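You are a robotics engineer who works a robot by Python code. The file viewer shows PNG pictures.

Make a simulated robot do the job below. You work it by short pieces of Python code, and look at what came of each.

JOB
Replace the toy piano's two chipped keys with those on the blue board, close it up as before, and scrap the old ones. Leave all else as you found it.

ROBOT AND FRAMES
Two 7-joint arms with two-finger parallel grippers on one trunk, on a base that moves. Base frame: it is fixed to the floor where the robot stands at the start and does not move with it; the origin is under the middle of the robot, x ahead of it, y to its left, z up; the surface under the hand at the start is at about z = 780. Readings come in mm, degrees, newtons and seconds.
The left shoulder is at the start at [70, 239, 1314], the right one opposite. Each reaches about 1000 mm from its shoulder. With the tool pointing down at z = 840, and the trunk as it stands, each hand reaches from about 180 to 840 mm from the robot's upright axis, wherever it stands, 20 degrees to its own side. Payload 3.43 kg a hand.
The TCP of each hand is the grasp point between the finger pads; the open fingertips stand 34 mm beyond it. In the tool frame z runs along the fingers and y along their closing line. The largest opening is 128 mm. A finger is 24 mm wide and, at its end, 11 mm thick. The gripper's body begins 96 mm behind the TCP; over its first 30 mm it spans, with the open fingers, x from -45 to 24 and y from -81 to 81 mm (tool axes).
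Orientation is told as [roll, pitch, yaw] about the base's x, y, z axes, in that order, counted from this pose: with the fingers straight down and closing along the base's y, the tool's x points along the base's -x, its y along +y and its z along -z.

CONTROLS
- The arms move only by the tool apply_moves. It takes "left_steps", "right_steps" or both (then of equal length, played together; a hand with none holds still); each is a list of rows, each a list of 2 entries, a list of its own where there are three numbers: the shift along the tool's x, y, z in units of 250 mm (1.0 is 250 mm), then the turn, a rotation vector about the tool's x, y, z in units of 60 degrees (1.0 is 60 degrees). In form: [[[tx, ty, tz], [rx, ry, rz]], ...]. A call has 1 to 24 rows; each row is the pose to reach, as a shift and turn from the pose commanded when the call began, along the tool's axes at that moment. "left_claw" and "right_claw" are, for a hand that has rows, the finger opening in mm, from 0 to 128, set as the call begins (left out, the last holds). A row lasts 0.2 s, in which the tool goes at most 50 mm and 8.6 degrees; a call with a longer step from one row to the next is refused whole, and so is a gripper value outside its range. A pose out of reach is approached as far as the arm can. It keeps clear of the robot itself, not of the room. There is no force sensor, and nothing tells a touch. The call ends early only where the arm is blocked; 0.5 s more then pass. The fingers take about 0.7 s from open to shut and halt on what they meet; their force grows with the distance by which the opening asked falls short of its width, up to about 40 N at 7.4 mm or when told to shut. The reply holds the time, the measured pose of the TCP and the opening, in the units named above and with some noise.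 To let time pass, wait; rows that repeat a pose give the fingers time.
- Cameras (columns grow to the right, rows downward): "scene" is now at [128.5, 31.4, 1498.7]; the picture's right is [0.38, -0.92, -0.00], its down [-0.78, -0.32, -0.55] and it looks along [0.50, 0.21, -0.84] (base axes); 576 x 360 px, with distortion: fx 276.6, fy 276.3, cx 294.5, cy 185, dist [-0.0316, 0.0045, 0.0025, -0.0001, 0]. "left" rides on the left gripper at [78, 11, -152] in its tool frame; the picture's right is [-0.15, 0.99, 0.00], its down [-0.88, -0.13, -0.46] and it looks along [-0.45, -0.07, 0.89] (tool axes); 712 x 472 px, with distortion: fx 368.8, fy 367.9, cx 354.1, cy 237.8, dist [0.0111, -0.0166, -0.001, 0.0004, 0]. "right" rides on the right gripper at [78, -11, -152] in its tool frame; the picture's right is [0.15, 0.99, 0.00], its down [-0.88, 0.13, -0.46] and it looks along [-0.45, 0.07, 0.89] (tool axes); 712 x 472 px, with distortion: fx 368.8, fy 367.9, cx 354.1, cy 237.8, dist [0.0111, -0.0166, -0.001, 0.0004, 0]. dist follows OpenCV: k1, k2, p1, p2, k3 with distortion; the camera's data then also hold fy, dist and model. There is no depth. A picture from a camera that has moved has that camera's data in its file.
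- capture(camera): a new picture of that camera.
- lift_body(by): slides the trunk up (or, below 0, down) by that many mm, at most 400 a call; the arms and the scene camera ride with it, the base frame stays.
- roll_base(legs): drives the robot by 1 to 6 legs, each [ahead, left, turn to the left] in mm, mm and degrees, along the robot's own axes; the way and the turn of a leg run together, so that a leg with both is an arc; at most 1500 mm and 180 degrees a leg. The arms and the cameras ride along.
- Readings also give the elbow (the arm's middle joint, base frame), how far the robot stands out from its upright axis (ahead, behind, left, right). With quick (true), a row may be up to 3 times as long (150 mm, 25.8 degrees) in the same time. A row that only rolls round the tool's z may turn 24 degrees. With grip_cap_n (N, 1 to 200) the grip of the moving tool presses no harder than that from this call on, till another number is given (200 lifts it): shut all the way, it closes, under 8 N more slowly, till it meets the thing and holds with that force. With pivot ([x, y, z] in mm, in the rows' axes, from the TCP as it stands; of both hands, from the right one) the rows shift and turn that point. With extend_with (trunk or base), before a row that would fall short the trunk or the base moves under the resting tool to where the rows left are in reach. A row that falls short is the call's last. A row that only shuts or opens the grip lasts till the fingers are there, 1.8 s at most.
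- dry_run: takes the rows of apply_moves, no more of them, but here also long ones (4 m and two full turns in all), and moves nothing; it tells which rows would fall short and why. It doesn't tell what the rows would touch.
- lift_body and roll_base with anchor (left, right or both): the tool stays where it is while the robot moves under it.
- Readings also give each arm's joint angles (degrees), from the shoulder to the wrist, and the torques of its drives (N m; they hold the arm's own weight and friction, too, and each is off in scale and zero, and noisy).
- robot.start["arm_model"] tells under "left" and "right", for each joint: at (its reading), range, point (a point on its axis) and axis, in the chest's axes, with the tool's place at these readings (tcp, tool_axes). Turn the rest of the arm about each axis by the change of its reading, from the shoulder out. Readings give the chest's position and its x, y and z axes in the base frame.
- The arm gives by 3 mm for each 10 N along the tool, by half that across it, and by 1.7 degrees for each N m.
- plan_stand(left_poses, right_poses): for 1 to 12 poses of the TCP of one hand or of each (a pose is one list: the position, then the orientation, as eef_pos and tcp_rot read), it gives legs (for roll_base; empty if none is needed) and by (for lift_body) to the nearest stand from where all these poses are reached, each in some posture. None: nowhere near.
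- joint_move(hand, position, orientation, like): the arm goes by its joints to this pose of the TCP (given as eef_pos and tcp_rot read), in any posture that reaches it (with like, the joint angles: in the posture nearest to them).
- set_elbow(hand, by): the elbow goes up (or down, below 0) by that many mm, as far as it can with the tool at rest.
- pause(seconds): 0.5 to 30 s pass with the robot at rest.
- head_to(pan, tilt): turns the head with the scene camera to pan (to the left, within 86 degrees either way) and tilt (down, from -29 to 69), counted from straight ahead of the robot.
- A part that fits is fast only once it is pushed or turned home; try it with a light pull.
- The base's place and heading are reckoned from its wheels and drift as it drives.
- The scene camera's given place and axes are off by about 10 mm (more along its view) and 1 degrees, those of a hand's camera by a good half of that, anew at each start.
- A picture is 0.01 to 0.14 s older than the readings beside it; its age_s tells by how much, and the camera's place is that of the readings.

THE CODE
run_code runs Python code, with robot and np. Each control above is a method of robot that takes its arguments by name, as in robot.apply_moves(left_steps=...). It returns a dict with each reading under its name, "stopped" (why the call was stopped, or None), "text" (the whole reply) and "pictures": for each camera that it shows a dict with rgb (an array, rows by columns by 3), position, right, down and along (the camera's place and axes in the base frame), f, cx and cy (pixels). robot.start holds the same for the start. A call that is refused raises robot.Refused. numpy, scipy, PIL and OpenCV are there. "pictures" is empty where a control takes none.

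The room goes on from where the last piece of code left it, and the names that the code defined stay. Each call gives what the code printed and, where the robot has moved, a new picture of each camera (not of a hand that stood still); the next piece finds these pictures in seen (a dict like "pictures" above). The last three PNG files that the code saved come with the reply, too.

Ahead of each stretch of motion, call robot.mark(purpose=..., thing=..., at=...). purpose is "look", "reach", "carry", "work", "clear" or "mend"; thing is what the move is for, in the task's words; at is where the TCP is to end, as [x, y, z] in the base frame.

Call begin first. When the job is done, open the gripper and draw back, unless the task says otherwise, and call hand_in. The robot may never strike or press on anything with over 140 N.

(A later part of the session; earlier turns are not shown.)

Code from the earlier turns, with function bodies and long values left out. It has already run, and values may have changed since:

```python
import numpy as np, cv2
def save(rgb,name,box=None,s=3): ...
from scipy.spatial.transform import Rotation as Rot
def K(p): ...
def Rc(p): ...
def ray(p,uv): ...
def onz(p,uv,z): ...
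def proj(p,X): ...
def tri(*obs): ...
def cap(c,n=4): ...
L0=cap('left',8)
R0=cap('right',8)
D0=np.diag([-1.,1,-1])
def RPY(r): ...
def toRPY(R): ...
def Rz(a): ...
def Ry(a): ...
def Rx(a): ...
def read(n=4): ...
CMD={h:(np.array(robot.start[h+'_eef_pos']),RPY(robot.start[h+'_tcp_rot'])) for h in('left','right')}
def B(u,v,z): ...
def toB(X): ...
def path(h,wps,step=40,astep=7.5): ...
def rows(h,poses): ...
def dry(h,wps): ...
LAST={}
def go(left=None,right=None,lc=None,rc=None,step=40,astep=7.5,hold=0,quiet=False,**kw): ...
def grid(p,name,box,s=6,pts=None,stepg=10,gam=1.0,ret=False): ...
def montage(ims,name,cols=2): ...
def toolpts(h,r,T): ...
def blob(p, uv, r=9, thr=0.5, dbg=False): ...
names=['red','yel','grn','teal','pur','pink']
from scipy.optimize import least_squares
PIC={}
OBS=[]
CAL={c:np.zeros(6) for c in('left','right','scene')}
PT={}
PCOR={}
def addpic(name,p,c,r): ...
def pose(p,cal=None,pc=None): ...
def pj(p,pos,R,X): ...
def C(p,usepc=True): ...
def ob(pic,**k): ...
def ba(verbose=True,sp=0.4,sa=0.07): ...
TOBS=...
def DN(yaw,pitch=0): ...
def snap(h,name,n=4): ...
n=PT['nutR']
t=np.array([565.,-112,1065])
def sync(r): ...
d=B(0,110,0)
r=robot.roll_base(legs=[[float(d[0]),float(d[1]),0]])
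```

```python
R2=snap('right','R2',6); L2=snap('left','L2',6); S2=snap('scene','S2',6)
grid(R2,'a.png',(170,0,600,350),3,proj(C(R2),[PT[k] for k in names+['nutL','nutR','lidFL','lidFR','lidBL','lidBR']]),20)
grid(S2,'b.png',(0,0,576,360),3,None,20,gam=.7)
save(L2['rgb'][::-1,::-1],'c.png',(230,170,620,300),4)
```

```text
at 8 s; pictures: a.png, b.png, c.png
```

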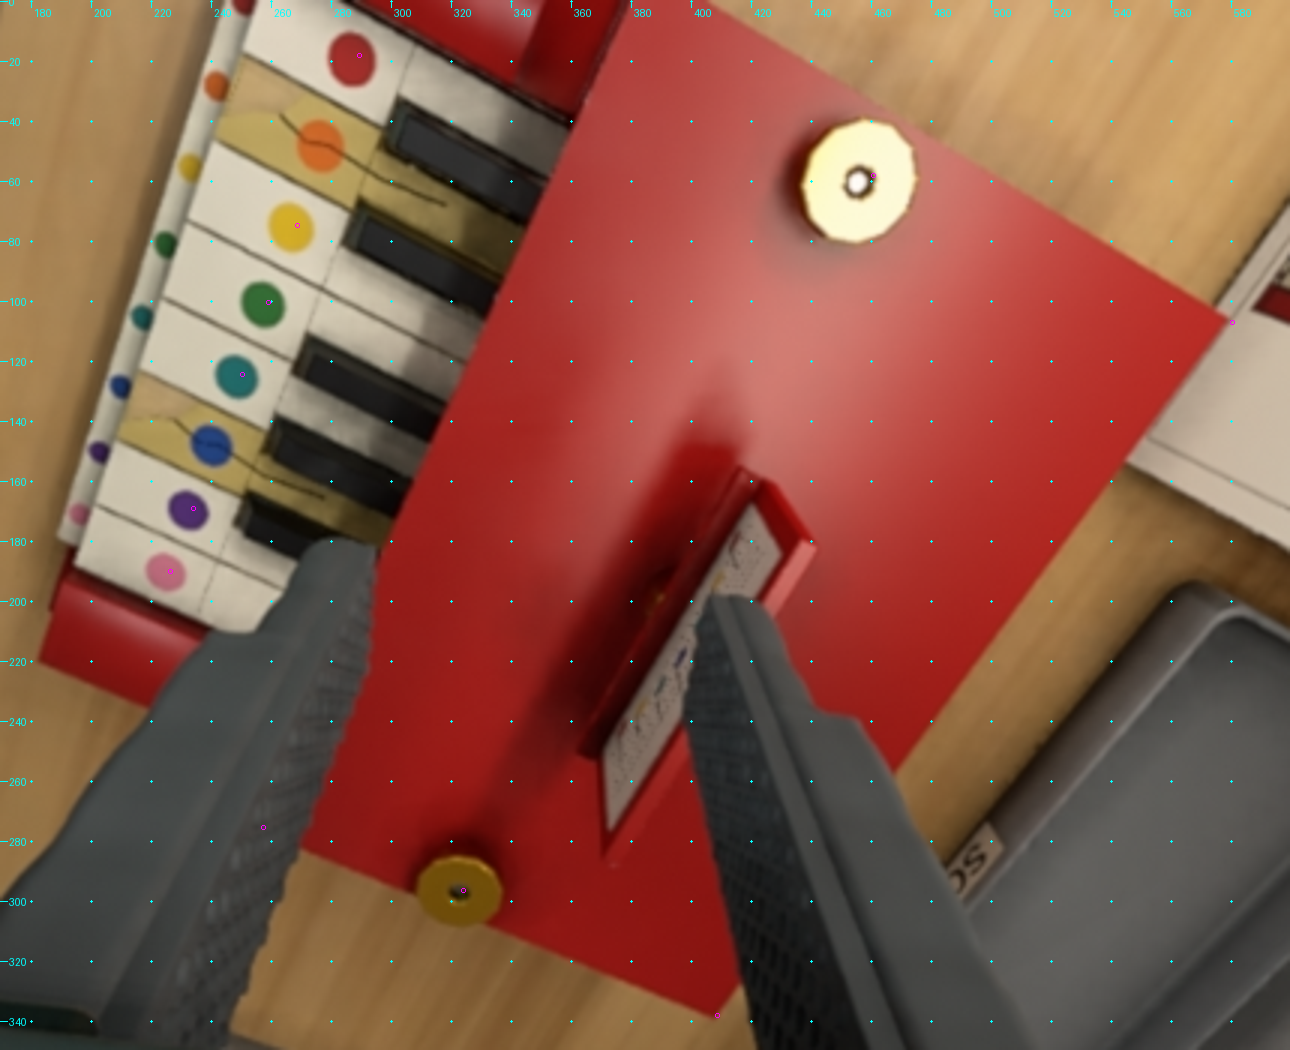

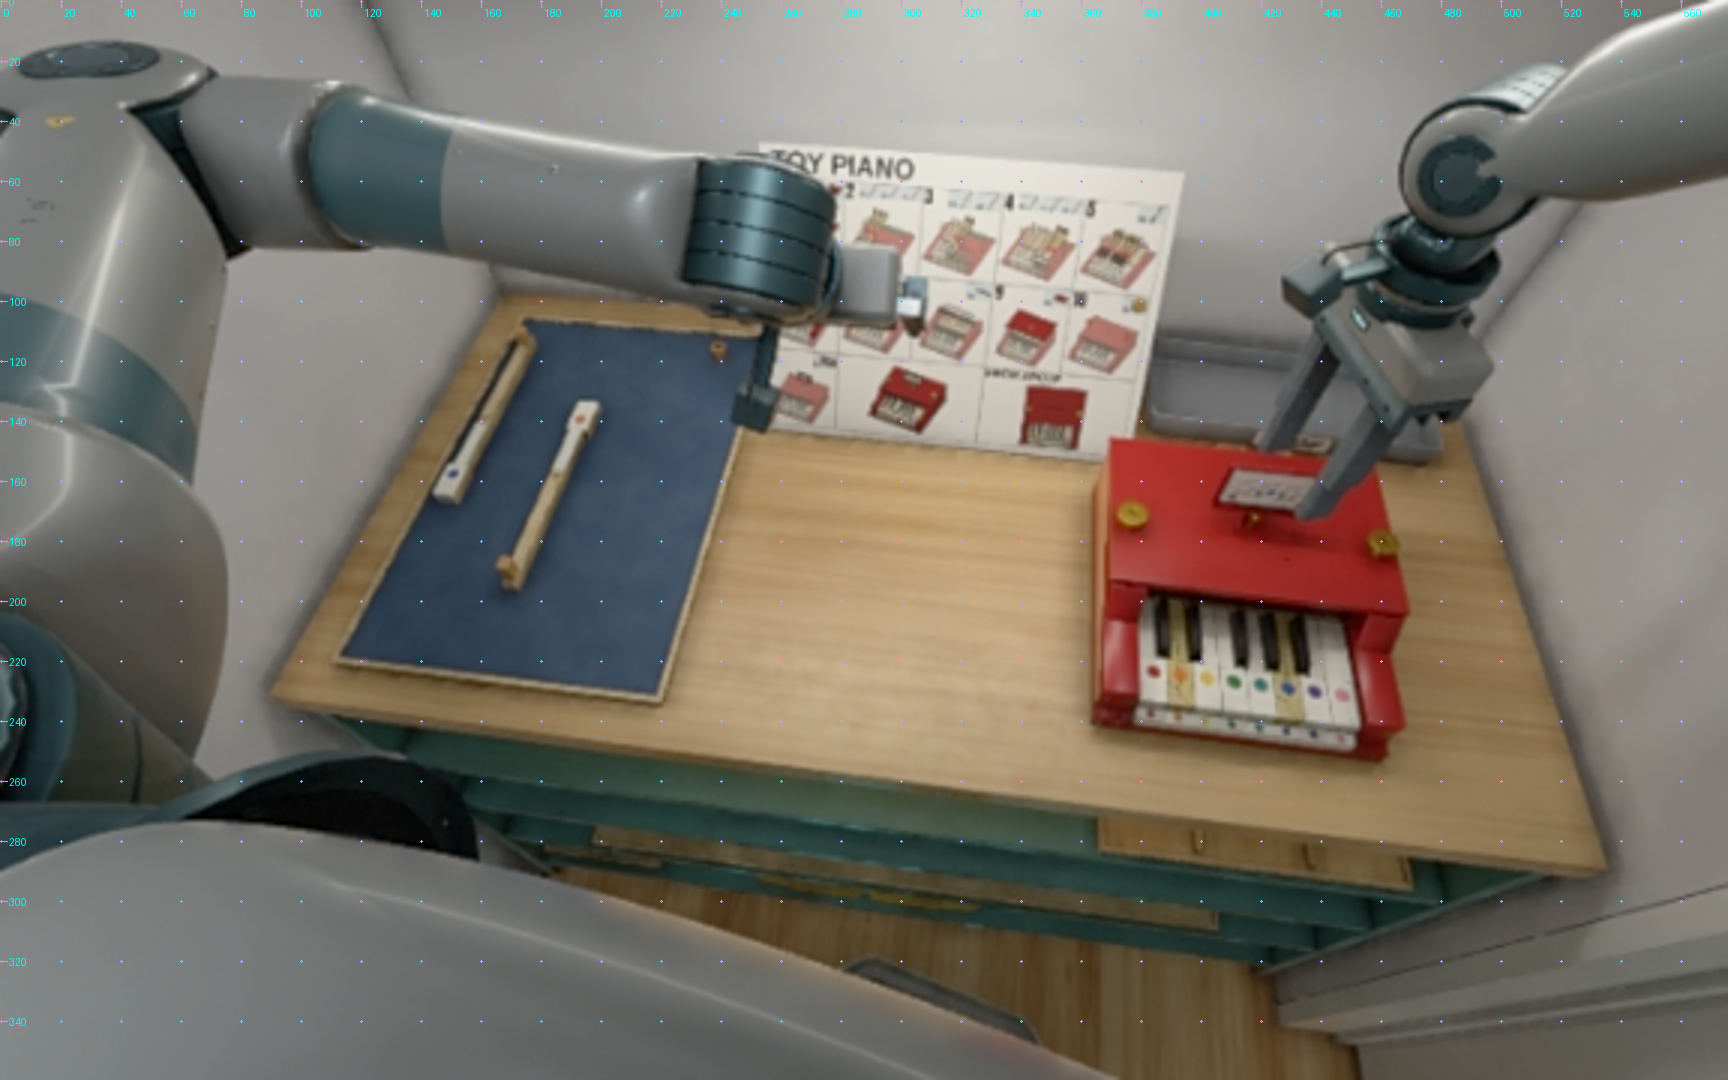

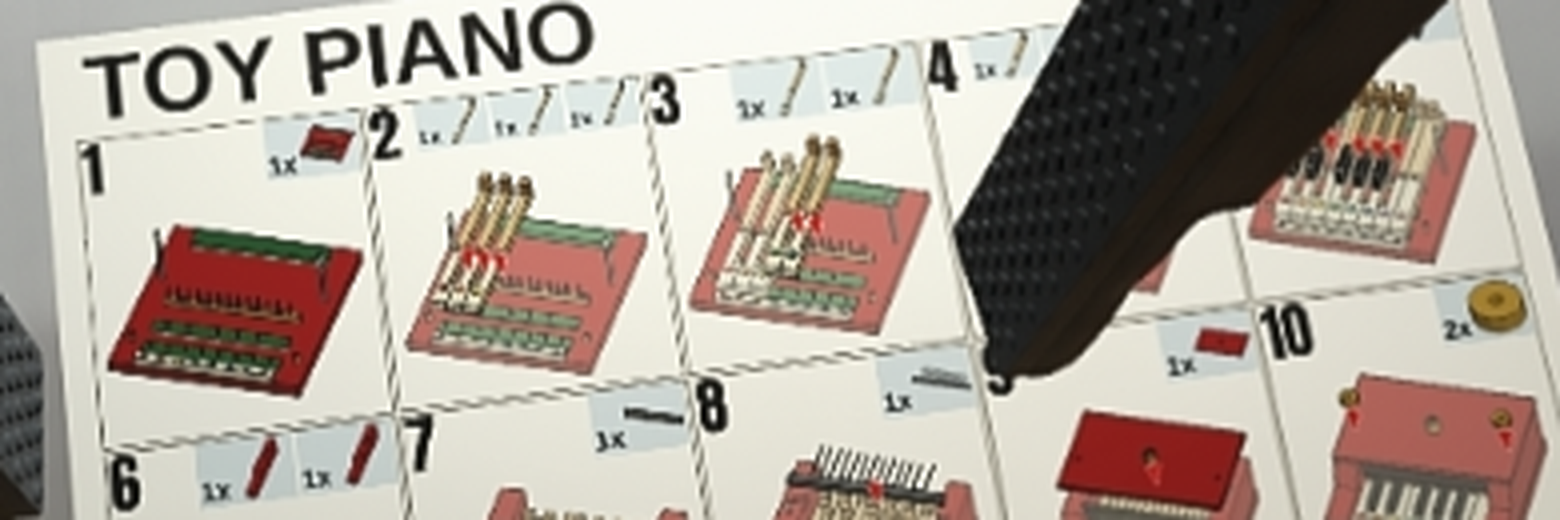

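```python
STAND=1; SC={0:np.zeros(3),1:np.zeros(3)}
for k in('S0','L0','R0','L1'): PIC[k]['stand']=0
for k in('S2','L2','R2'): PIC[k]['stand']=1
def snap(h,name,n=4):
    p=cap(h,n); p['stand']=STAND; return addpic(name,p,h,LAST)
def pose(p,cal=None,pc=None,sc=None):
    cal=CAL[p['cam']] if cal is None else cal
    R=Rc(p); pos=np.array(p['position'],float)+R.T@cal[3:]; R=Rot.from_rotvec(np.radians(cal[:3])).as_matrix()@R
    if pc is not None: pos=pos+pc[3:]; R=R@Rot.from_rotvec(np.radians(pc[:3])).as_matrix()
    if sc is not None: Z=Rz(sc[2]); pos=Z@pos+[sc[0],sc[1],0]; R=R@Z.T
    return pos,R
def C(p,usepc=True):
    if isinstance(p,str): p=PIC[p]
    pos,R=pose(p,None,PCOR.get(p['name']) if usepc else None,SC[p['stand']]); q=dict(p); q.update(position=pos,right=R[0],down=R[1],along=R[2]); return q
def ba(verbose=True,sp=0.4,sa=0.07,only=None):
    from scipy.sparse import lil_matrix
    cnt={}
    for o in OBS: cnt[o[1]]=cnt.get(o[1],0)+1
    obs=[o for o in OBS if cnt[o[1]]>1]; pn=sorted({o[1] for o in obs}); pics=sorted({o[0] for o in obs}); cams=['left','right','scene']
    st=[s for s in SC if s!=STAND]; SC[STAND]=np.zeros(3)
    X0=[tri(*[(C(PIC[o[0]]),o[2]) for o in obs if o[1]==n])[0] for n in pn]
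    a0=20+3*len(st); a1=a0+6*len(pics)
    x0=np.concatenate([CAL[c] for c in cams]+[[11.8,34]]+[SC[s] for s in st]+[PCOR.get(k,np.zeros(6)) for k in pics]+X0)
    by={k:([pn.index(o[1]) for o in obs if o[0]==k],np.array([o[2] for o in obs if o[0]==k])) for k in pics}
    def un(x):
        sc={s:x[20+3*i:23+3*i] for i,s in enumerate(st)}; sc[STAND]=None
        return {c:x[6*i:6*i+6] for i,c in enumerate(cams)},{k:x[a0+6*i:a0+6+6*i] for i,k in enumerate(pics)},x[a1:].reshape(-1,3),sc
    def f(x):
        cal,pc,X,sc=un(x); res=[]
        for k in pics:
            p=PIC[k]; res.append((pj(p,*pose(p,cal[p['cam']],pc[k],sc[p['stand']]),X[by[k][0]])-by[k][1]).ravel()/0.35)
        for k,T,uv in TOBS:
            p=PIC[k]; T=np.array([T[0]/12*x[18],T[1],x[19]]); res.append((pj(p,*pose(p,cal[p['cam']]),p['tp']+p['tR']@T)[0]-uv)/0.5)
        for c in cams: res.append(cal[c]/(np.array([1,1,1,10,10,15]) if c=='scene' else np.array([.6,.6,.6,5,5,7])))
        for k in pics: res.append(pc[k]/np.array([sa]*3+[sp]*3))
        for s in st: res.append(sc[s]/[4,4,.4])
        res.append((x[18:20]-[12,34])/0.4)
        return np.concatenate(res)
    s=least_squares(f,x0,loss='soft_l1',f_scale=2.5,max_nfev=12,x_scale='jac'); cal,pc,X,sc=un(s.x); CAL.update(cal); PCOR.update(pc)
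    for k in st: SC[k]=sc[k]
    cov=np.linalg.inv(s.jac.T@s.jac); sd=np.sqrt(np.diag(cov))
    for n,x in zip(pn,X): PT[n]=x
    if verbose:
        for i,c in enumerate(cams): print(c,cal[c].round(2),'+-',sd[6*i:6*i+6].round(2))
        print('tip',s.x[18:20].round(2),'cost',round(s.cost,1),len(s.fun)-len(s.x),{k:v.round(2) for k,v in SC.items()})
        for k in pics:
            if only and k not in only: continue
            p=PIC[k]; e=proj(C(p),X[by[k][0]]).reshape(-1,2)-by[k][1]; print(k,'rms',np.sqrt((e**2).mean()).round(2),'pc',pc[k].round(2),[(pn[j],ee.round(1).tolist()) for j,ee in zip(by[k][0],e) if np.abs(ee).max()>1])
        for k,T,uv in TOBS:
            p=PIC[k];T=np.array([T[0]/12*s.x[18],T[1],s.x[19]]); e=pj(p,*pose(p),p['tp']+p['tR']@T)[0]-uv
            if np.abs(e).max()>.8: print('tool',k,T,e.round(1))
    return dict(zip(pn,sd[a1:].reshape(-1,3)))
def autodots(pic,r=10,nm=None):
    p=PIC[pic]; out={}
    for n in (nm or names):
        uv=proj(C(p),PT[n])
        if r+1<uv[0]<p['rgb'].shape[1]-r-2 and r+1<uv[1]<p['rgb'].shape[0]-r-2:
            b=blob(p,uv,r); b=blob(p,b,r); out[n]=b
            print(n,(b-uv).round(1),end='; ')
    print(); ob(pic,**out)
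autodots('R2',11); autodots('S2',4)
ob('R2',nutL=(456,59.8),nutR=(322.7,296.2),lidBL=(578.8,105.5),lidBR=(407,338.3))
ob('S2',nutL=(377,170.7),nutR=(460.8,180.3),lidBL=(369.5,145.2),lidFR=(469,203.5),sock=(238.9,115.8),nutpic=(379.2,100.8))
ob('L2',sock=blob(L2,(498,88),4),nutpic=blob(L2,(107.5,225),9,.7))
import time;t0=time.time();sd=ba();print(time.time()-t0)
for n in('nutL','nutR','sock','shBL','lidBL','lidBR','lidFL','lidFR','red','pink'): print(n,toB(PT[n]).round(1),sd[n].round(1))
c=C(S2)
for n,uv,z in [('benchFR',(535,287.5),780),('benchFL',(90,230),780),('benchBL',(168,97),780),('floorR',(420,323),0),('floorR2',(425,341),0),('floorL',(184,291),0),('base',(290,319),250),('base',(340,340),250),('base',(290,319),100)]: print(n,toB(onz(c,uv,z)).round())
for uv in [(165,92),(124,10),(490,104),(530,64)]:
    o,d=ray(c,uv);o=toB(o);d=toB(d); print(uv,[(o+d*(u-o[0])/d[0]).round() for u in(950,970,990)])
montage([grid(L2,None,(380,0,712,200),4,ret=1),grid(L2,None,(40,20,372,250),4,ret=1)],'a.png',1)
```

```text
red [-2.3  1.3]; yel [-2.   0.9]; grn [-1.9  0.9]; teal [-1.8  0.7]; pur [-1.7  0.7]; pink [-1.8  0.7]; 
red [-0.2  0.1]; yel [-0.3  0.2]; grn [-0.2  0.2]; teal [-0.2  0.1]; pur [-0.3  0.3]; pink [-0.1  0.4]; 
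left [ 0.61 -0.02 -0.22  2.56 -2.34 -0.67] +- [0.2  0.13 0.08 0.51 0.73 0.51]
right [-0.58 -0.21  0.15  2.98  0.82  9.56] +- [0.2  0.15 0.09 0.57 0.71 0.51]
scene [-0.46 -0.22 -1.46  2.4   2.8  -5.94] +- [0.28 0.18 0.15 2.42 4.09 1.66]
tip [11.65 33.8 ] cost 24.5 115 {0: array([-0.14, -0.8 ,  0.04]), 1: array([0., 0., 0.])}
L0 rms 0.15 pc [ 0.02  0.06  0.    0.18 -0.11 -0.08] []
L1 rms 0.09 pc [-0.02 -0.03 -0.02 -0.06  0.13 -0.13] []
L2 rms 0.08 pc [ 0.02 -0.02  0.03 -0.15 -0.12 -0.02] []
R0 rms 0.15 pc [-0.   -0.01 -0.02 -0.13 -0.08  0.05] []
R2 rms 0.12 pc [-0.02  0.01  0.02  0.17  0.2   0.17] []
S0 rms 0.2 pc [-0.02 -0.02 -0.    0.01  0.06 -0.1 ] []
S2 rms 0.18 pc [ 0.02  0.02  0.01 -0.01 -0.06  0.1 ] []
2.5162065029144287
nutL [600.1 -66.7 886.6] [0.6 0.6 1. ]
nutR [ 592.7 -292.1  885.4] [0.8 0.9 1.2]
sock [870.8 398.1 801.5] [2.  2.1 2.5]
shBL [761.7 327.9 780.6] [2.4 2.5 5.1]
lidBL [705.9 -53.  872. ] [0.8 0.7 1.1]
lidBR [ 696.3 -312.6  872.2] [1.1 0.9 1.4]
lidFL [536.5 -47.3 870.9] [0.7 0.7 1. ]
lidFR [ 527.8 -307.2  870.7] [0.9 0.9 1.3]
red [472.5 -92.9 823.6] [0.7 0.7 1.1]
pink [ 467.  -258.5  822.2] [0.8 0.9 1.3]
benchFR [ 352. -477.  780.]
benchFL [388. 736. 780.]
benchBL [977. 720. 780.]
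floorR [ 366. -472.    0.]
floorR2 [ 289. -486.   -0.]
floorL [393. 734.   0.]
base [288. 155. 250.]
base [233. -51. 250.]
base [307. 161. 100.]
(165, 92) [array([950., 702., 827.]), array([970., 717., 810.]), array([990., 731., 794.])]
(124, 10) [array([ 950.,  709., 1126.]), array([ 970.,  724., 1117.]), array([ 990.,  738., 1108.])]
(490, 104) [array([ 950., -483.,  863.]), array([ 970., -497.,  848.]), array([ 990., -512.,  832.])]
(530, 64) [array([ 950., -516., 1020.]), array([ 970., -531., 1009.]), array([ 990., -546.,  997.])]
at 8 s; pictures: a.png
```

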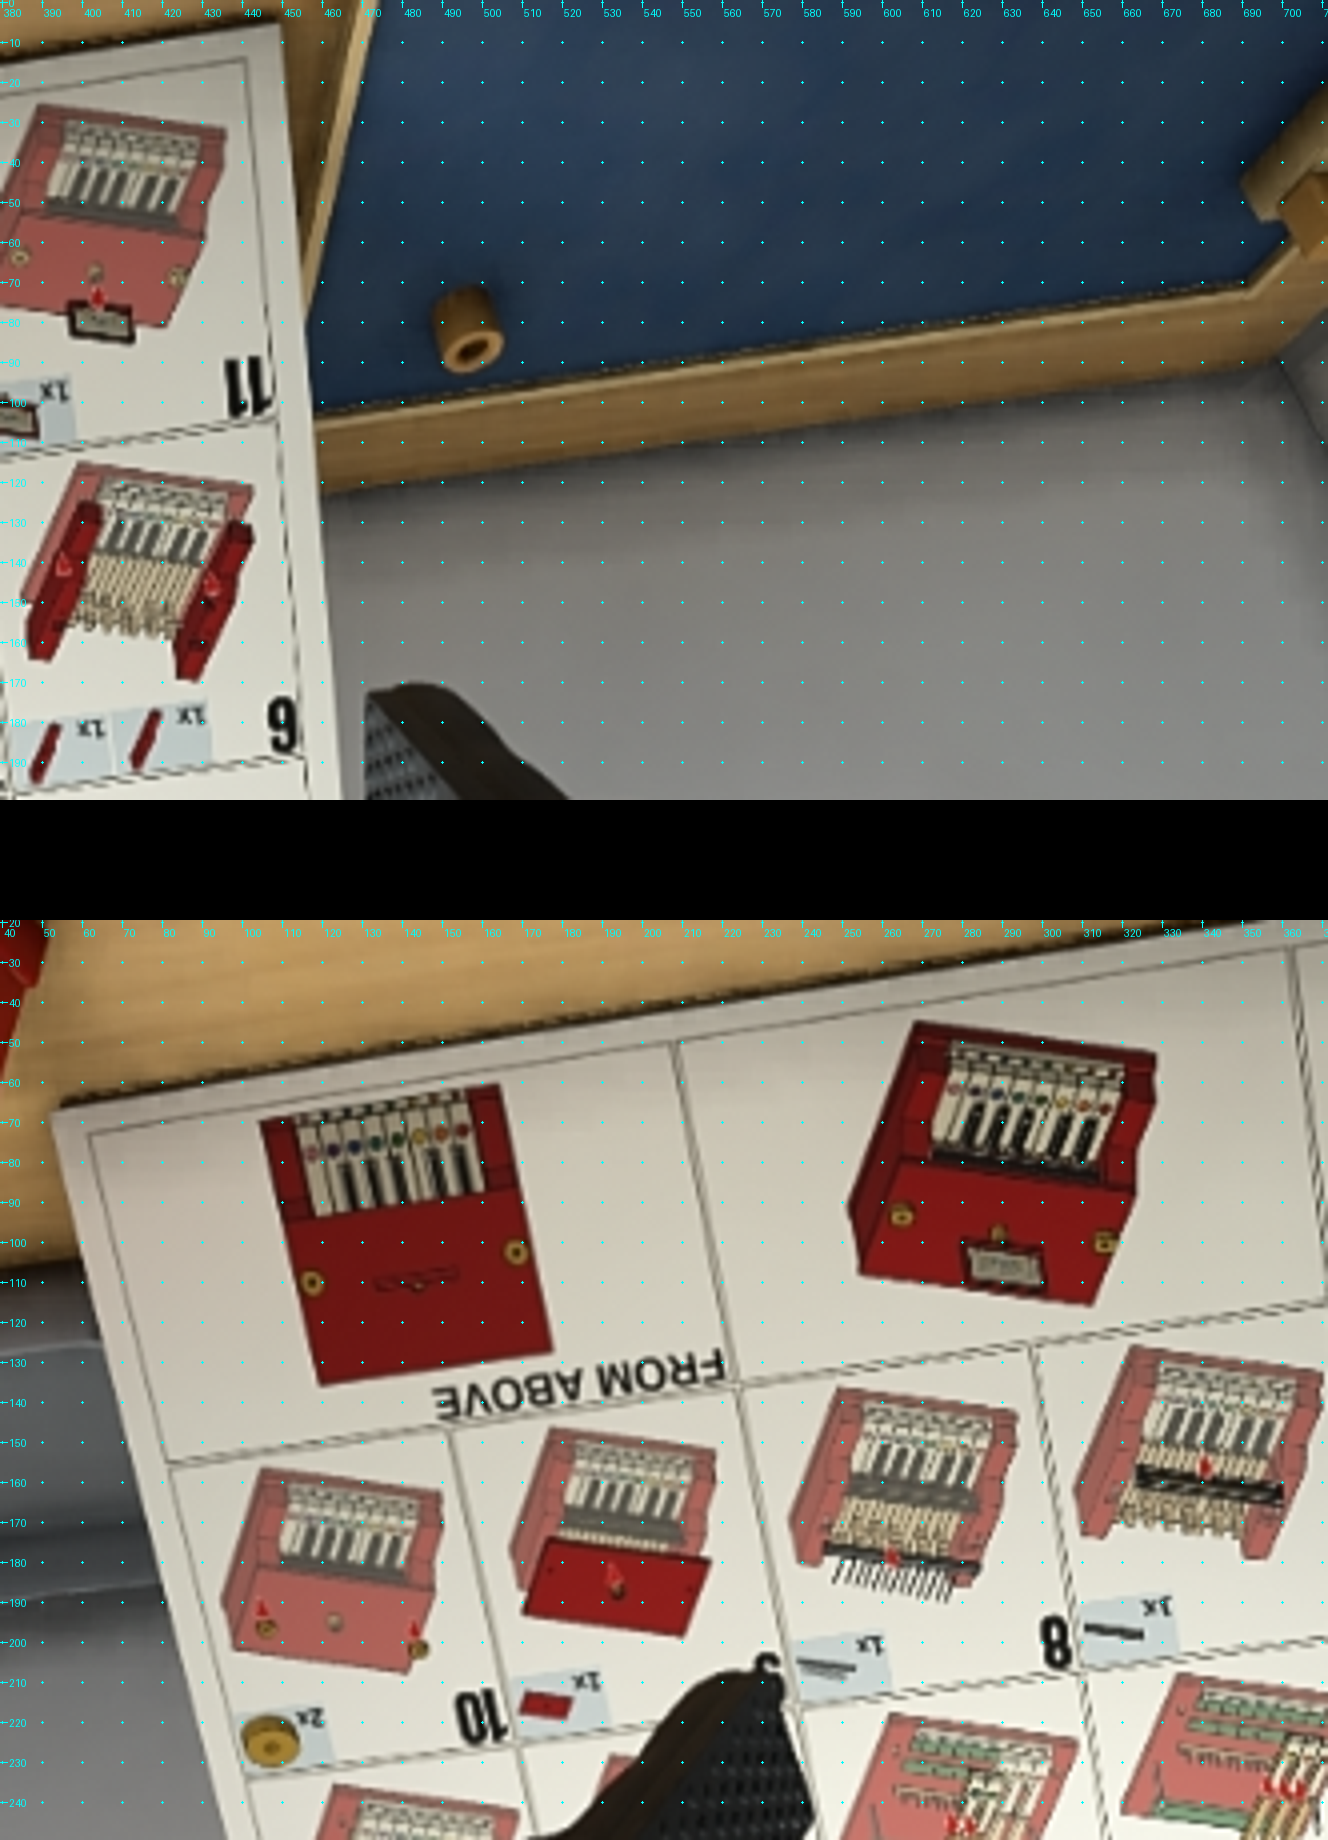

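```python
BA=13.1
AM=robot.start['arm_model']
def fk(h,q,r=None):
    r=r or LAST; m=AM[h]; T=np.eye(4); pts=[];axs=[]
    for i in range(7):
        p=np.array(m['point'][i]);a=np.array(m['axis'][i]); a=a/np.linalg.norm(a)
        pts.append(T[:3,:3]@p+T[:3,3]); axs.append(T[:3,:3]@a)
        R=Rot.from_rotvec(a*np.radians(q[i]-m['at'][i])).as_matrix(); M=np.eye(4);M[:3,:3]=R;M[:3,3]=p-R@p; T=T@M
    A=np.array(r['chest axes']).T; c=np.array(r['chest position'])
    return c+A@(T[:3,:3]@m['tcp']+T[:3,3]),A@T[:3,:3]@np.array(m['tool_axes']).T,[c+A@p for p in pts],[A@a for a in axs]
def sim(h,wps,q=None,r=None):
    q=np.array(LAST[h+'_joint angles'] if q is None else q,float); rg=np.array(AM[h]['range']); out=[]
    for p,R in path(h,wps):
        for it in range(6):
            t,Rt,pts,axs=fk(h,q,r); e=np.r_[(p-t)/300,Rot.from_matrix(R@Rt.T).as_rotvec()]
            J=np.array([np.r_[np.cross(a,t-pp)/300,a] for pp,a in zip(pts,axs)]).T
            q=np.clip(q+np.degrees(J.T@np.linalg.solve(J@J.T+1e-4*np.eye(6),e)),rg[:,0],rg[:,1])
        t,Rt,pts,axs=fk(h,q,r); S,W=pts[1],pts[5]; d=np.linalg.norm(W-S); al=(430**2-338**2+d*d)/2/d; off=np.sqrt(max(430**2-al**2,0)); n=toB(W-S)/d; cv=toB(S)[1]+n[1]*al; w=off*np.sqrt(1-n[1]**2)
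        out.append((toB(pts[3])[1],cv-w if h=='right' else cv+w,np.linalg.norm(p-t),d))
    out=np.array(out); f=np.min if h=='right' else np.max
    print(h,'elbow v extreme',f(out[:,0]).round(),'worst swivel',f(out[:,1]).round(),'miss',out[:,2].max().round(1),'dist',out[:,3].max().round(),'q end',q.round())
_go=go
def go(*a,**k):
    r=_go(*a,**k); print('elbows B',toB(r['left_elbow']).round(),toB(r['right_elbow']).round(),'chest',r['chest position']); return r
n=PT['nutR']; print(toB(n))
w=[(np.array([n[0],n[1],1000.]),DN(-90)),(np.array([n[0],n[1],945.]),DN(-100))]
sim('right',w); dry('right',w)
robot.mark(purpose='reach',thing="the lid's right thumb nut",at=[n[0],n[1],908.])
r=go(right=w,rc=44,step=35)
R3=snap('right','R3')
grid(R3,'a.png',(200,60,500,300),4,proj(C(R3),[PT[k] for k in ['nutR','lidFR','lidBR']]),20)
```

```text
[ 602.04776743 -272.33711856  885.44213692]
right elbow v extreme -363.0 worst swivel -442.0 miss 2.7 dist 620.0 q end [ 107.   21. -147.   83.  121.  -45.  140.]
every row is in reach
STOPPED t: 9.8
left_eef_pos: [564.6, 371.1, 1062.7]
left_tcp_rot: [0.1, -42.1, 15.0]
left_finger_gap: 128.2
left_joint angles: [80.3, 50.8, -92.3, 132.8, -143.0, 92.8, -82.5]
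left_joint torques: [21.27, -1.16, 10.55, 4.66, -0.52, 0.13, 0.68]
left_elbow: [333.3, 660.7, 1263.3]
right_eef_pos: [645.5, -121.1, 999.5]
right_tcp_rot: [-0.4, 0.1, -88.0]
right_finger_gap: 44.0
right_joint angles: [102.9, 31.2, -124.3, 86.5, 104.4, -63.8, 136.5]
right_joint torques: [26.82, -1.43, 6.99, -2.79, 0.17, 0.09, -0.12]
right_elbow: [416.7, -330.9, 1381.2]
right joints allow a turn about the tool's z of: [40.0, -310.0]
trunk travel left (down, up): [-795.0, 145.0]
robot x, y, heading: [-28.5, 105.5, 0.0]
stands out: [741.0, 299.0, 622.0, 526.0]
chest position: [-23.3, 108.4, 1313.8]
chest axes: [[1.0, 0.0009, -0.0043], [-0.0009, 1.0, -0.0005], [0.0043, 0.0005, 1.0]]
head pan, tilt: [22.4, 56.7]
stopped in row 7 (right hand): the arm was blocked; the commanded pose is now the measured one
Traceback (most recent call last):
  File "code16", line 30, in <module>
    r=go(right=w,rc=44,step=35)
  File "code16", line 25, in go
    r=_go(*a,**k); print('elbows B',toB(r['left_elbow']).round(),toB(r['right_elbow']).round(),'chest',r['chest position']); return r
  File "code6", line 27, in go
    raise RuntimeError('stopped')
RuntimeError: stopped
at 10 s; pictures: scene, right
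```

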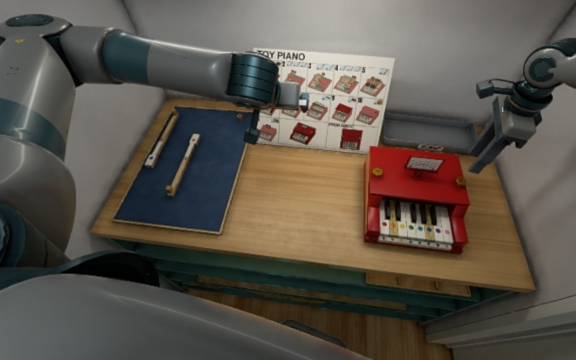

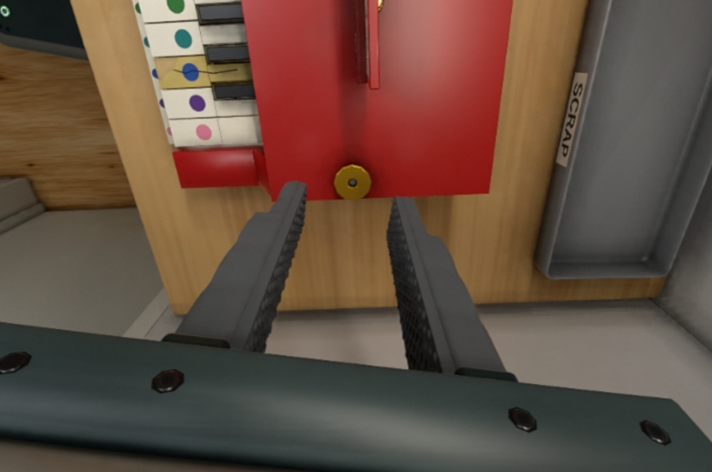

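```python
R3=snap('right','R3',6)
def ik(h,p,R,q0,qpref=None,r=None,w=0.02):
    rg=np.array(AM[h]['range']); q0=np.clip(np.array(q0,float),rg[:,0]+3.1,rg[:,1]-3.1); qpref=q0 if qpref is None else np.array(qpref,float)
    def f(q):
        t,Rt,_,_=fk(h,q,r); return np.r_[(p-t),np.degrees(Rot.from_matrix(R@Rt.T).as_rotvec())*3,(q-qpref)*w]
    s=least_squares(f,q0,bounds=(rg[:,0]+3,rg[:,1]-3)); return s.x,np.linalg.norm(s.fun[:6])
def jpath(h,qa,qb,n=11,show=True):
    pa=fk(h,qa)[0];pb=fk(h,qb)[0]; out=[]
    for t in np.linspace(0,1,n):
        q=np.array(qa)*(1-t)+np.array(qb)*t; p,R,pts,_=fk(h,q); d=(pb-pa)/np.linalg.norm(pb-pa); dev=np.linalg.norm(np.cross(p-pa,d))
        out.append(np.r_[toB(p),toB(pts[3]),toB(pts[5]),dev])
    out=np.array(out)
    if show: print(out.round().astype(int))
    return out
q0=np.array(LAST['right_joint angles'])
# park pose, expressed for the present stand (base later goes 90 mm to the right)
pp=B(325,-175,925); Rp=DN(13.1+14,-40)
for seed in ([0,10,0,120,0,-90,0],[0,10,0,120,160,90,160],[0,10,-20,120,30,-90,100]):
    q,e=ik('right',pp,Rp,seed); print(q.round(),round(e,2))
    if e<2: jpath('right',q0,q)
```

```text
[-16.  18.   4. 141.  40. -84. -12.] 41.81
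[ -3. -20.   2. 141. 161. 112. 138.] 81.22
[-12.  46. -18. 141.  35. -64.  16.] 41.82
at 10 s; pictures: none, as the robot has not moved
```

```python
print(q0)
cands=[]
for pp,Rp in [(B(345,-190,975),DN(13.1+10,-82)@Rz(180)),(B(330,-190,890),DN(13.1+12,-52))]:
  for seed in ([-20,5,0,130,0,-20,170],[-20,5,0,130,0,-20,0],[-20,5,-10,130,100,-20,80],[-20,5,0,130,160,30,160],[-20,5,0,130,160,30,0]):
    q,e=ik('right',pp,Rp,seed); print(q.round(),round(e,2))
    if e<2: cands.append(q)
for q in cands[:3]:
    print(q.round()); jpath('right',q0,q)
```

```text
[ 102.9   31.2 -124.3   86.5  104.4  -63.8  136.5]
[-35.  23.  -2. 140.  29. -20. 169.] 0.01
[ -25.   51.  -30.  140.  -53.  -30. -100.] 0.02
[-31.  -3.  17. 140.  63. -45. 126.] 0.03
[-25.  52. -30. 140. 127.  30.  80.] 0.02
[-33.  37. -13. 140. 161.  18.  41.] 0.01
[ -6.  59. -47. 141. -11. -50.  56.] 3.79
[-27.  28.  -6. 141.  21. -55.   1.] 3.77
[-26.  36. -14. 141.  14. -51.  14.] 3.77
[-30.  -1. -12. 141. 161.  59. 169.] 77.51
[-28.  14.   3. 141.  29. -61. -16.] 3.76
[-35.  23.  -2. 140.  29. -20. 169.]
[[ 597 -263 1003  331 -417 1381  598 -265 1239    0]
 [ 571 -153  934  342 -411 1296  571 -199 1166  117]
 [ 536  -50  899  334 -402 1210  533 -146 1115  209]
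 [ 503   33  894  306 -389 1129  491 -110 1081  274]
 [ 481   88  912  260 -374 1056  449  -93 1059  313]
 [ 470  108  938  199 -356  995  407  -94 1043  324]
 [ 467   92  962  125 -337  951  363 -109 1028  305]
 [ 462   43  974   41 -316  924  313 -136 1013  257]
 [ 443  -28  974  -48 -296  919  254 -167 1002  183]
 [ 403 -110  971 -136 -276  934  187 -200  998   93]
 [ 345 -190  975 -220 -257  972  115 -231 1008    0]]
[ -25.   51.  -30.  140.  -53.  -30. -100.]
[[ 597 -263 1003  331 -417 1381  598 -265 1239    0]
 [ 580 -219  924  328 -427 1301  565 -232 1160   84]
 [ 561 -172  868  309 -435 1225  522 -205 1098  150]
 [ 542 -131  833  274 -439 1156  474 -188 1052  195]
 [ 523 -103  819  226 -441 1098  424 -178 1019  217]
 [ 504  -91  821  168 -441 1052  372 -177  997  217]
 [ 483  -98  835  103 -439 1021  319 -182  983  197]
 [ 457 -118  860   35 -437 1006  266 -192  977  160]
 [ 425 -145  892  -32 -435 1006  214 -204  979  111]
 [ 386 -172  931  -96 -434 1021  163 -218  990   56]
 [ 345 -190  975 -152 -434 1048  115 -231 1008    0]]
[-31.  -3.  17. 140.  63. -45. 126.]
[[ 597 -263 1003  331 -417 1381  598 -265 1239    0]
 [ 565 -118  951  355 -395 1299  577 -169 1181  139]
 [ 519   14  938  358 -369 1213  543  -93 1147  249]
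 [ 474  116  962  341 -340 1128  505  -44 1133  330]
 [ 447  179 1011  304 -308 1050  471  -24 1129  384]
 [ 442  196 1064  249 -272  982  441  -32 1123  408]
 [ 455  168 1100  177 -235  930  409  -63 1107  395]
 [ 469  103 1106   94 -196  897  365 -107 1079  340]
 [ 466   11 1078    4 -156  885  302 -156 1045  246]
 [ 426  -91 1027  -89 -117  897  217 -199 1017  126]
 [ 345 -190  975 -177  -78  933  115 -231 1008    0]]
at 10 s; pictures: none, as the robot has not moved
```

```python
pp=B(375,-115,1290); Rp=DN(13.1,-6)
q,e=ik('right',pp,Rp,[158,8,-140,125,125,-30,60],w=0.05); print(q.round(),e)
jpath('right',q0,q); qpark=q
t,Rt,pts,_=fk('right',q); print(t,toRPY(Rt))
```

```text
[ 161.   22. -139.  128.  139.  -52.   49.] 0.03799135154527103
[[ 597 -263 1003  331 -417 1381  598 -265 1239    0]
 [ 594 -236 1048  327 -410 1419  588 -243 1284   28]
 [ 585 -212 1091  318 -402 1456  574 -223 1326   48]
 [ 570 -190 1129  306 -394 1492  555 -204 1364   61]
 [ 551 -171 1164  291 -385 1527  533 -186 1399   67]
 [ 527 -155 1195  271 -374 1561  507 -170 1430   68]
 [ 500 -141 1222  249 -363 1592  479 -155 1457   63]
 [ 471 -131 1245  223 -351 1621  449 -143 1479   53]
 [ 440 -123 1264  194 -339 1646  417 -132 1498   39]
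 [ 408 -118 1279  163 -326 1669  384 -122 1513   21]
 [ 375 -115 1290  130 -312 1688  350 -115 1525    0]]
[ 391.30499228  -27.00614627 1289.98327335] [-3.02021971e-03 -6.01013715e+00  1.30968233e+01]
at 10 s; pictures: none, as the robot has not moved
```

```python
def wristfit(h,q4,R,w0):
    s=least_squares(lambda w:Rot.from_matrix(R@fk(h,np.r_[q4,w])[1].T).as_rotvec(),w0); return np.r_[q4,s.x]
for q4 in([162,8,-143,128],[162,12,-143,130],[164,10,-143,124]):
    q=wristfit('right',q4,DN(5,-6),[130,-40,60]); o=jpath('right',q0,q,show=False); print(q.round(),o[-1].round(),o[:,4].round())
```

```text
[ 162.    8. -143.  128.  149.  -41.   52.] [ 387.  -64. 1259.  154. -213. 1712.  363.  -61. 1493.    0.] [-417. -402. -385. -368. -349. -329. -308. -285. -262. -238. -213.]
[ 162.   12. -143.  130.  145.  -42.   54.] [ 377.  -84. 1260.  147. -242. 1708.  353.  -80. 1495.    0.] [-417. -404. -390. -375. -359. -342. -324. -304. -284. -263. -242.]
[ 164.   10. -143.  124.  152.  -47.   48.] [ 395.  -72. 1293.  137. -224. 1716.  371.  -69. 1527.    0.] [-417. -403. -388. -371. -353. -334. -314. -293. -271. -248. -224.]
at 10 s; pictures: none, as the robot has not moved
```

```python
q=wristfit('right',[164,15,-143,128],DN(8,-6),[140,-45,55]); o=jpath('right',q0,q); t,Rt,_,_=fk('right',q); print(q.round(),t)
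robot.mark(purpose='mend',thing='right arm tucked away from the wall',at=list(t))
r=robot.joint_move(hand='right',position=list(map(float,t)),orientation=list(map(float,toRPY(Rt))),like=list(map(float,q))); sync(r); print(r['text'])
print(toB(r['right_elbow']))
```

```text
[[ 597 -263 1003  331 -417 1381  598 -265 1239    0]
 [ 595 -230 1049  329 -406 1421  589 -238 1285   30]
 [ 586 -200 1092  323 -394 1461  575 -213 1327   52]
 [ 571 -174 1131  312 -380 1501  557 -190 1366   66]
 [ 551 -152 1165  297 -366 1539  534 -169 1400   72]
 [ 527 -134 1195  278 -351 1575  509 -150 1430   71]
 [ 500 -119 1221  255 -334 1608  481 -134 1456   65]
 [ 471 -109 1243  227 -317 1639  450 -120 1478   54]
 [ 440 -102 1261  197 -299 1667  419 -109 1496   39]
 [ 409  -97 1275  163 -280 1690  386 -100 1510   21]
 [ 378  -96 1286  127 -260 1709  353  -94 1521    0]]
[ 164.   15. -143.  128.  146.  -47.   48.] [ 389.62491137   -7.74654866 1286.04987493]
t: 13.8
left_eef_pos: [564.5, 371.1, 1063.0]
left_tcp_rot: [0.1, -42.1, 15.0]
left_finger_gap: 128.2
left_joint angles: [80.3, 50.7, -92.3, 132.5, -143.0, 92.6, -82.6]
left_joint torques: [21.68, -0.24, 10.4, 5.04, -0.51, 0.14, 0.74]
left_elbow: [333.3, 660.7, 1263.3]
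right_eef_pos: [389.4, -7.5, 1285.5]
right_tcp_rot: [-0.1, -5.7, 8.1]
right_finger_gap: 44.0
right_joint angles: [150.0, 28.0, -123.3, 128.6, 128.7, -62.5, 68.7]
right_joint torques: [15.16, -3.71, 4.53, -6.23, 0.08, 0.09, -0.04]
right_elbow: [249.4, -309.1, 1646.8]
trunk travel left (down, up): [-795.0, 145.0]
robot x, y, heading: [-28.5, 105.5, 0.0]
stands out: [645.0, 299.0, 621.0, 496.0]
chest position: [-25.7, 108.1, 1314.5]
chest axes: [[1.0, 0.0011, -0.0033], [-0.0011, 1.0, -0.0005], [0.0033, 0.0005, 1.0]]
head pan, tilt: [22.4, 56.7]
[ 172.85168711 -357.58280756 1646.8       ]
at 14 s; pictures: scene, right
```

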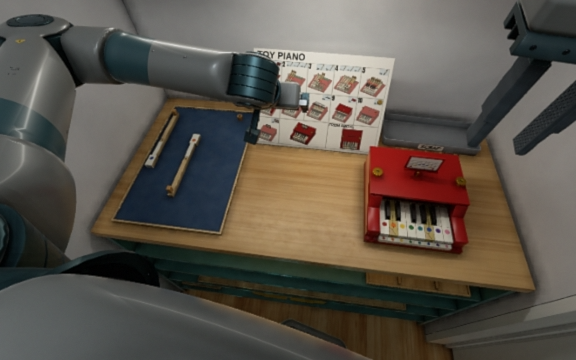

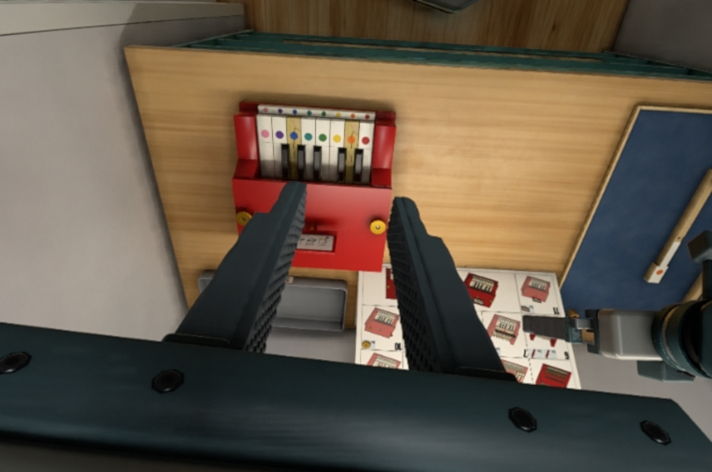

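```python
robot.mark(purpose='mend',thing='right elbow tucked away from the wall',at=LAST['right_eef_pos'])
r=robot.set_elbow(hand='right',by=65); sync(r); print(r['text']); print(toB(r['right_elbow']))
R4=snap('right','R4')
c=C(R4)
for uv,z in [((450,12),100),((450,12),200),((450,12),300),((412,2),200),((480,0),200),((400,42),0),((124,47),780),((638,105),785)]: print(uv,z,toB(onz(c,uv,z)).round())
grid(R4,'a.png',(230,0,630,130),4,None,20,gam=.6)
```

```text
t: 14.9
left_eef_pos: [565.7, 372.7, 1062.3]
left_tcp_rot: [0.1, -41.9, 15.0]
left_finger_gap: 128.2
left_joint angles: [80.3, 50.7, -92.3, 132.5, -142.9, 92.6, -82.7]
left_joint torques: [22.53, -0.17, 10.79, 4.73, -0.45, 0.0, 0.58]
left_elbow: [334.3, 659.6, 1262.5]
right_eef_pos: [389.2, -7.3, 1285.8]
right_tcp_rot: [0.0, -6.0, 8.1]
right_finger_gap: 44.0
right_joint angles: [164.1, 15.8, -142.4, 128.5, 145.6, -47.5, 49.0]
right_joint torques: [12.33, -0.86, 1.78, -7.13, 0.05, 0.18, -0.11]
right_elbow: [178.1, -227.1, 1708.4]
trunk travel left (down, up): [-795.0, 145.0]
robot x, y, heading: [-28.5, 105.5, 0.0]
stands out: [645.0, 299.0, 622.0, 413.0]
chest position: [-25.3, 109.3, 1315.3]
chest axes: [[1.0, 0.0011, -0.0028], [-0.0011, 1.0, -0.0015], [0.0028, 0.0015, 1.0]]
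head pan, tilt: [22.4, 56.7]
[ 121.99260785 -261.55654002 1708.4       ]
(450, 12) 100 [295. 178. 100.]
(450, 12) 200 [295. 158. 200.]
(450, 12) 300 [294. 137. 300.]
(412, 2) 200 [278.  48. 200.]
(480, 0) 200 [261. 235. 200.]
(400, 42) 0 [392.  47.   0.]
(124, 47) 780 [ 371. -461.  780.]
(638, 105) 785 [403. 372. 785.]
at 15 s; pictures: scene, a.png
```

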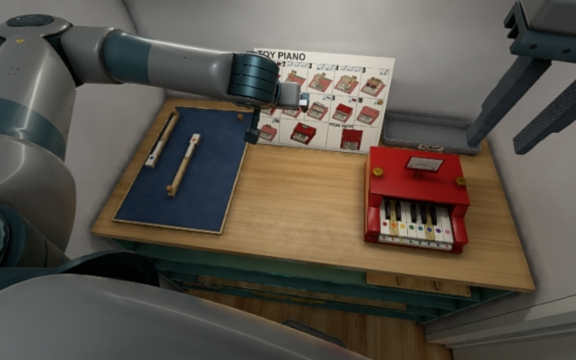

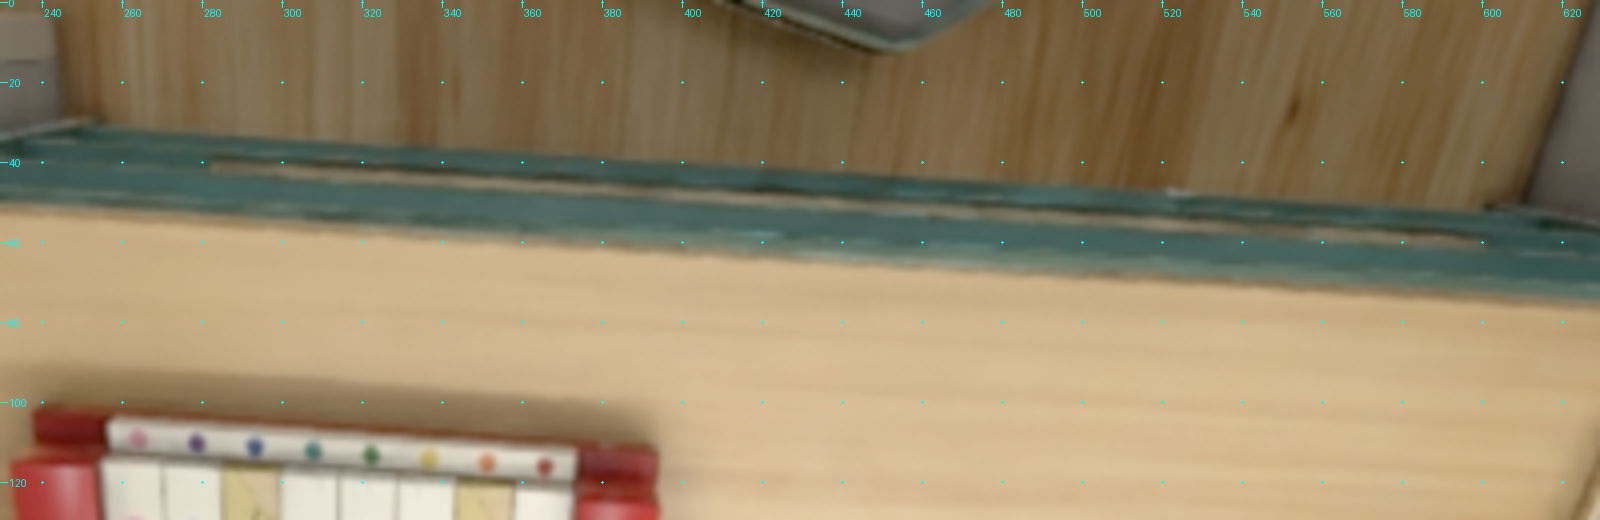

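```python
d=B(35,-103,0)
robot.mark(purpose='reach',thing='toy piano, within reach of the left hand',at=list(np.array(LAST['left_eef_pos'])+d))
r=robot.roll_base(legs=[[float(d[0]),float(d[1]),0]]); sync(r); print(r['text'])
print(toB(r['right_elbow']),toB(r['left_elbow']))
STAND=2; SC[2]=np.zeros(3)
R5=snap('right','R5',6); L3=snap('left','L3',6); S3=snap('scene','S3',6)
ims=[]
for p,box in((L0,(60,225,165,290)),(R0,(375,250,490,310)),(R2,(355,145,450,295)),(R3,(330,0,410,100))):
    ims.append(grid(p,None,box,6,gam=.7,ret=1))
montage(ims,'a.png')
```

```text
t: 17.0
left_eef_pos: [622.6, 280.5, 1062.3]
left_tcp_rot: [0.1, -42.0, 15.2]
left_finger_gap: 128.2
left_joint angles: [80.3, 50.7, -92.3, 132.5, -142.9, 92.6, -82.7]
left_joint torques: [21.81, -0.9, 10.33, 4.82, -0.5, 0.08, 0.67]
left_elbow: [392.5, 563.6, 1264.5]
right_eef_pos: [447.7, -99.6, 1286.4]
right_tcp_rot: [0.0, -6.0, 8.2]
right_finger_gap: 44.0
right_joint angles: [164.1, 15.7, -142.4, 128.5, 145.6, -47.5, 49.1]
right_joint torques: [11.63, -0.81, 1.63, -7.16, -0.11, 0.02, -0.13]
right_elbow: [239.6, -322.3, 1710.1]
trunk travel left (down, up): [-795.0, 145.0]
robot x, y, heading: [28.7, 13.1, 0.1]
stands out: [644.0, 299.0, 623.0, 412.0]
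chest position: [32.6, 16.0, 1313.8]
chest axes: [[1.0, 0.002, -0.0025], [-0.002, 1.0, -0.0017], [0.0025, 0.0017, 1.0]]
head pan, tilt: [22.4, 56.7]
[ 160.31492537 -368.21810752 1710.1       ] [ 510.02624403  459.97221699 1264.5       ]
at 17 s; pictures: scene, right, left, a.png
```

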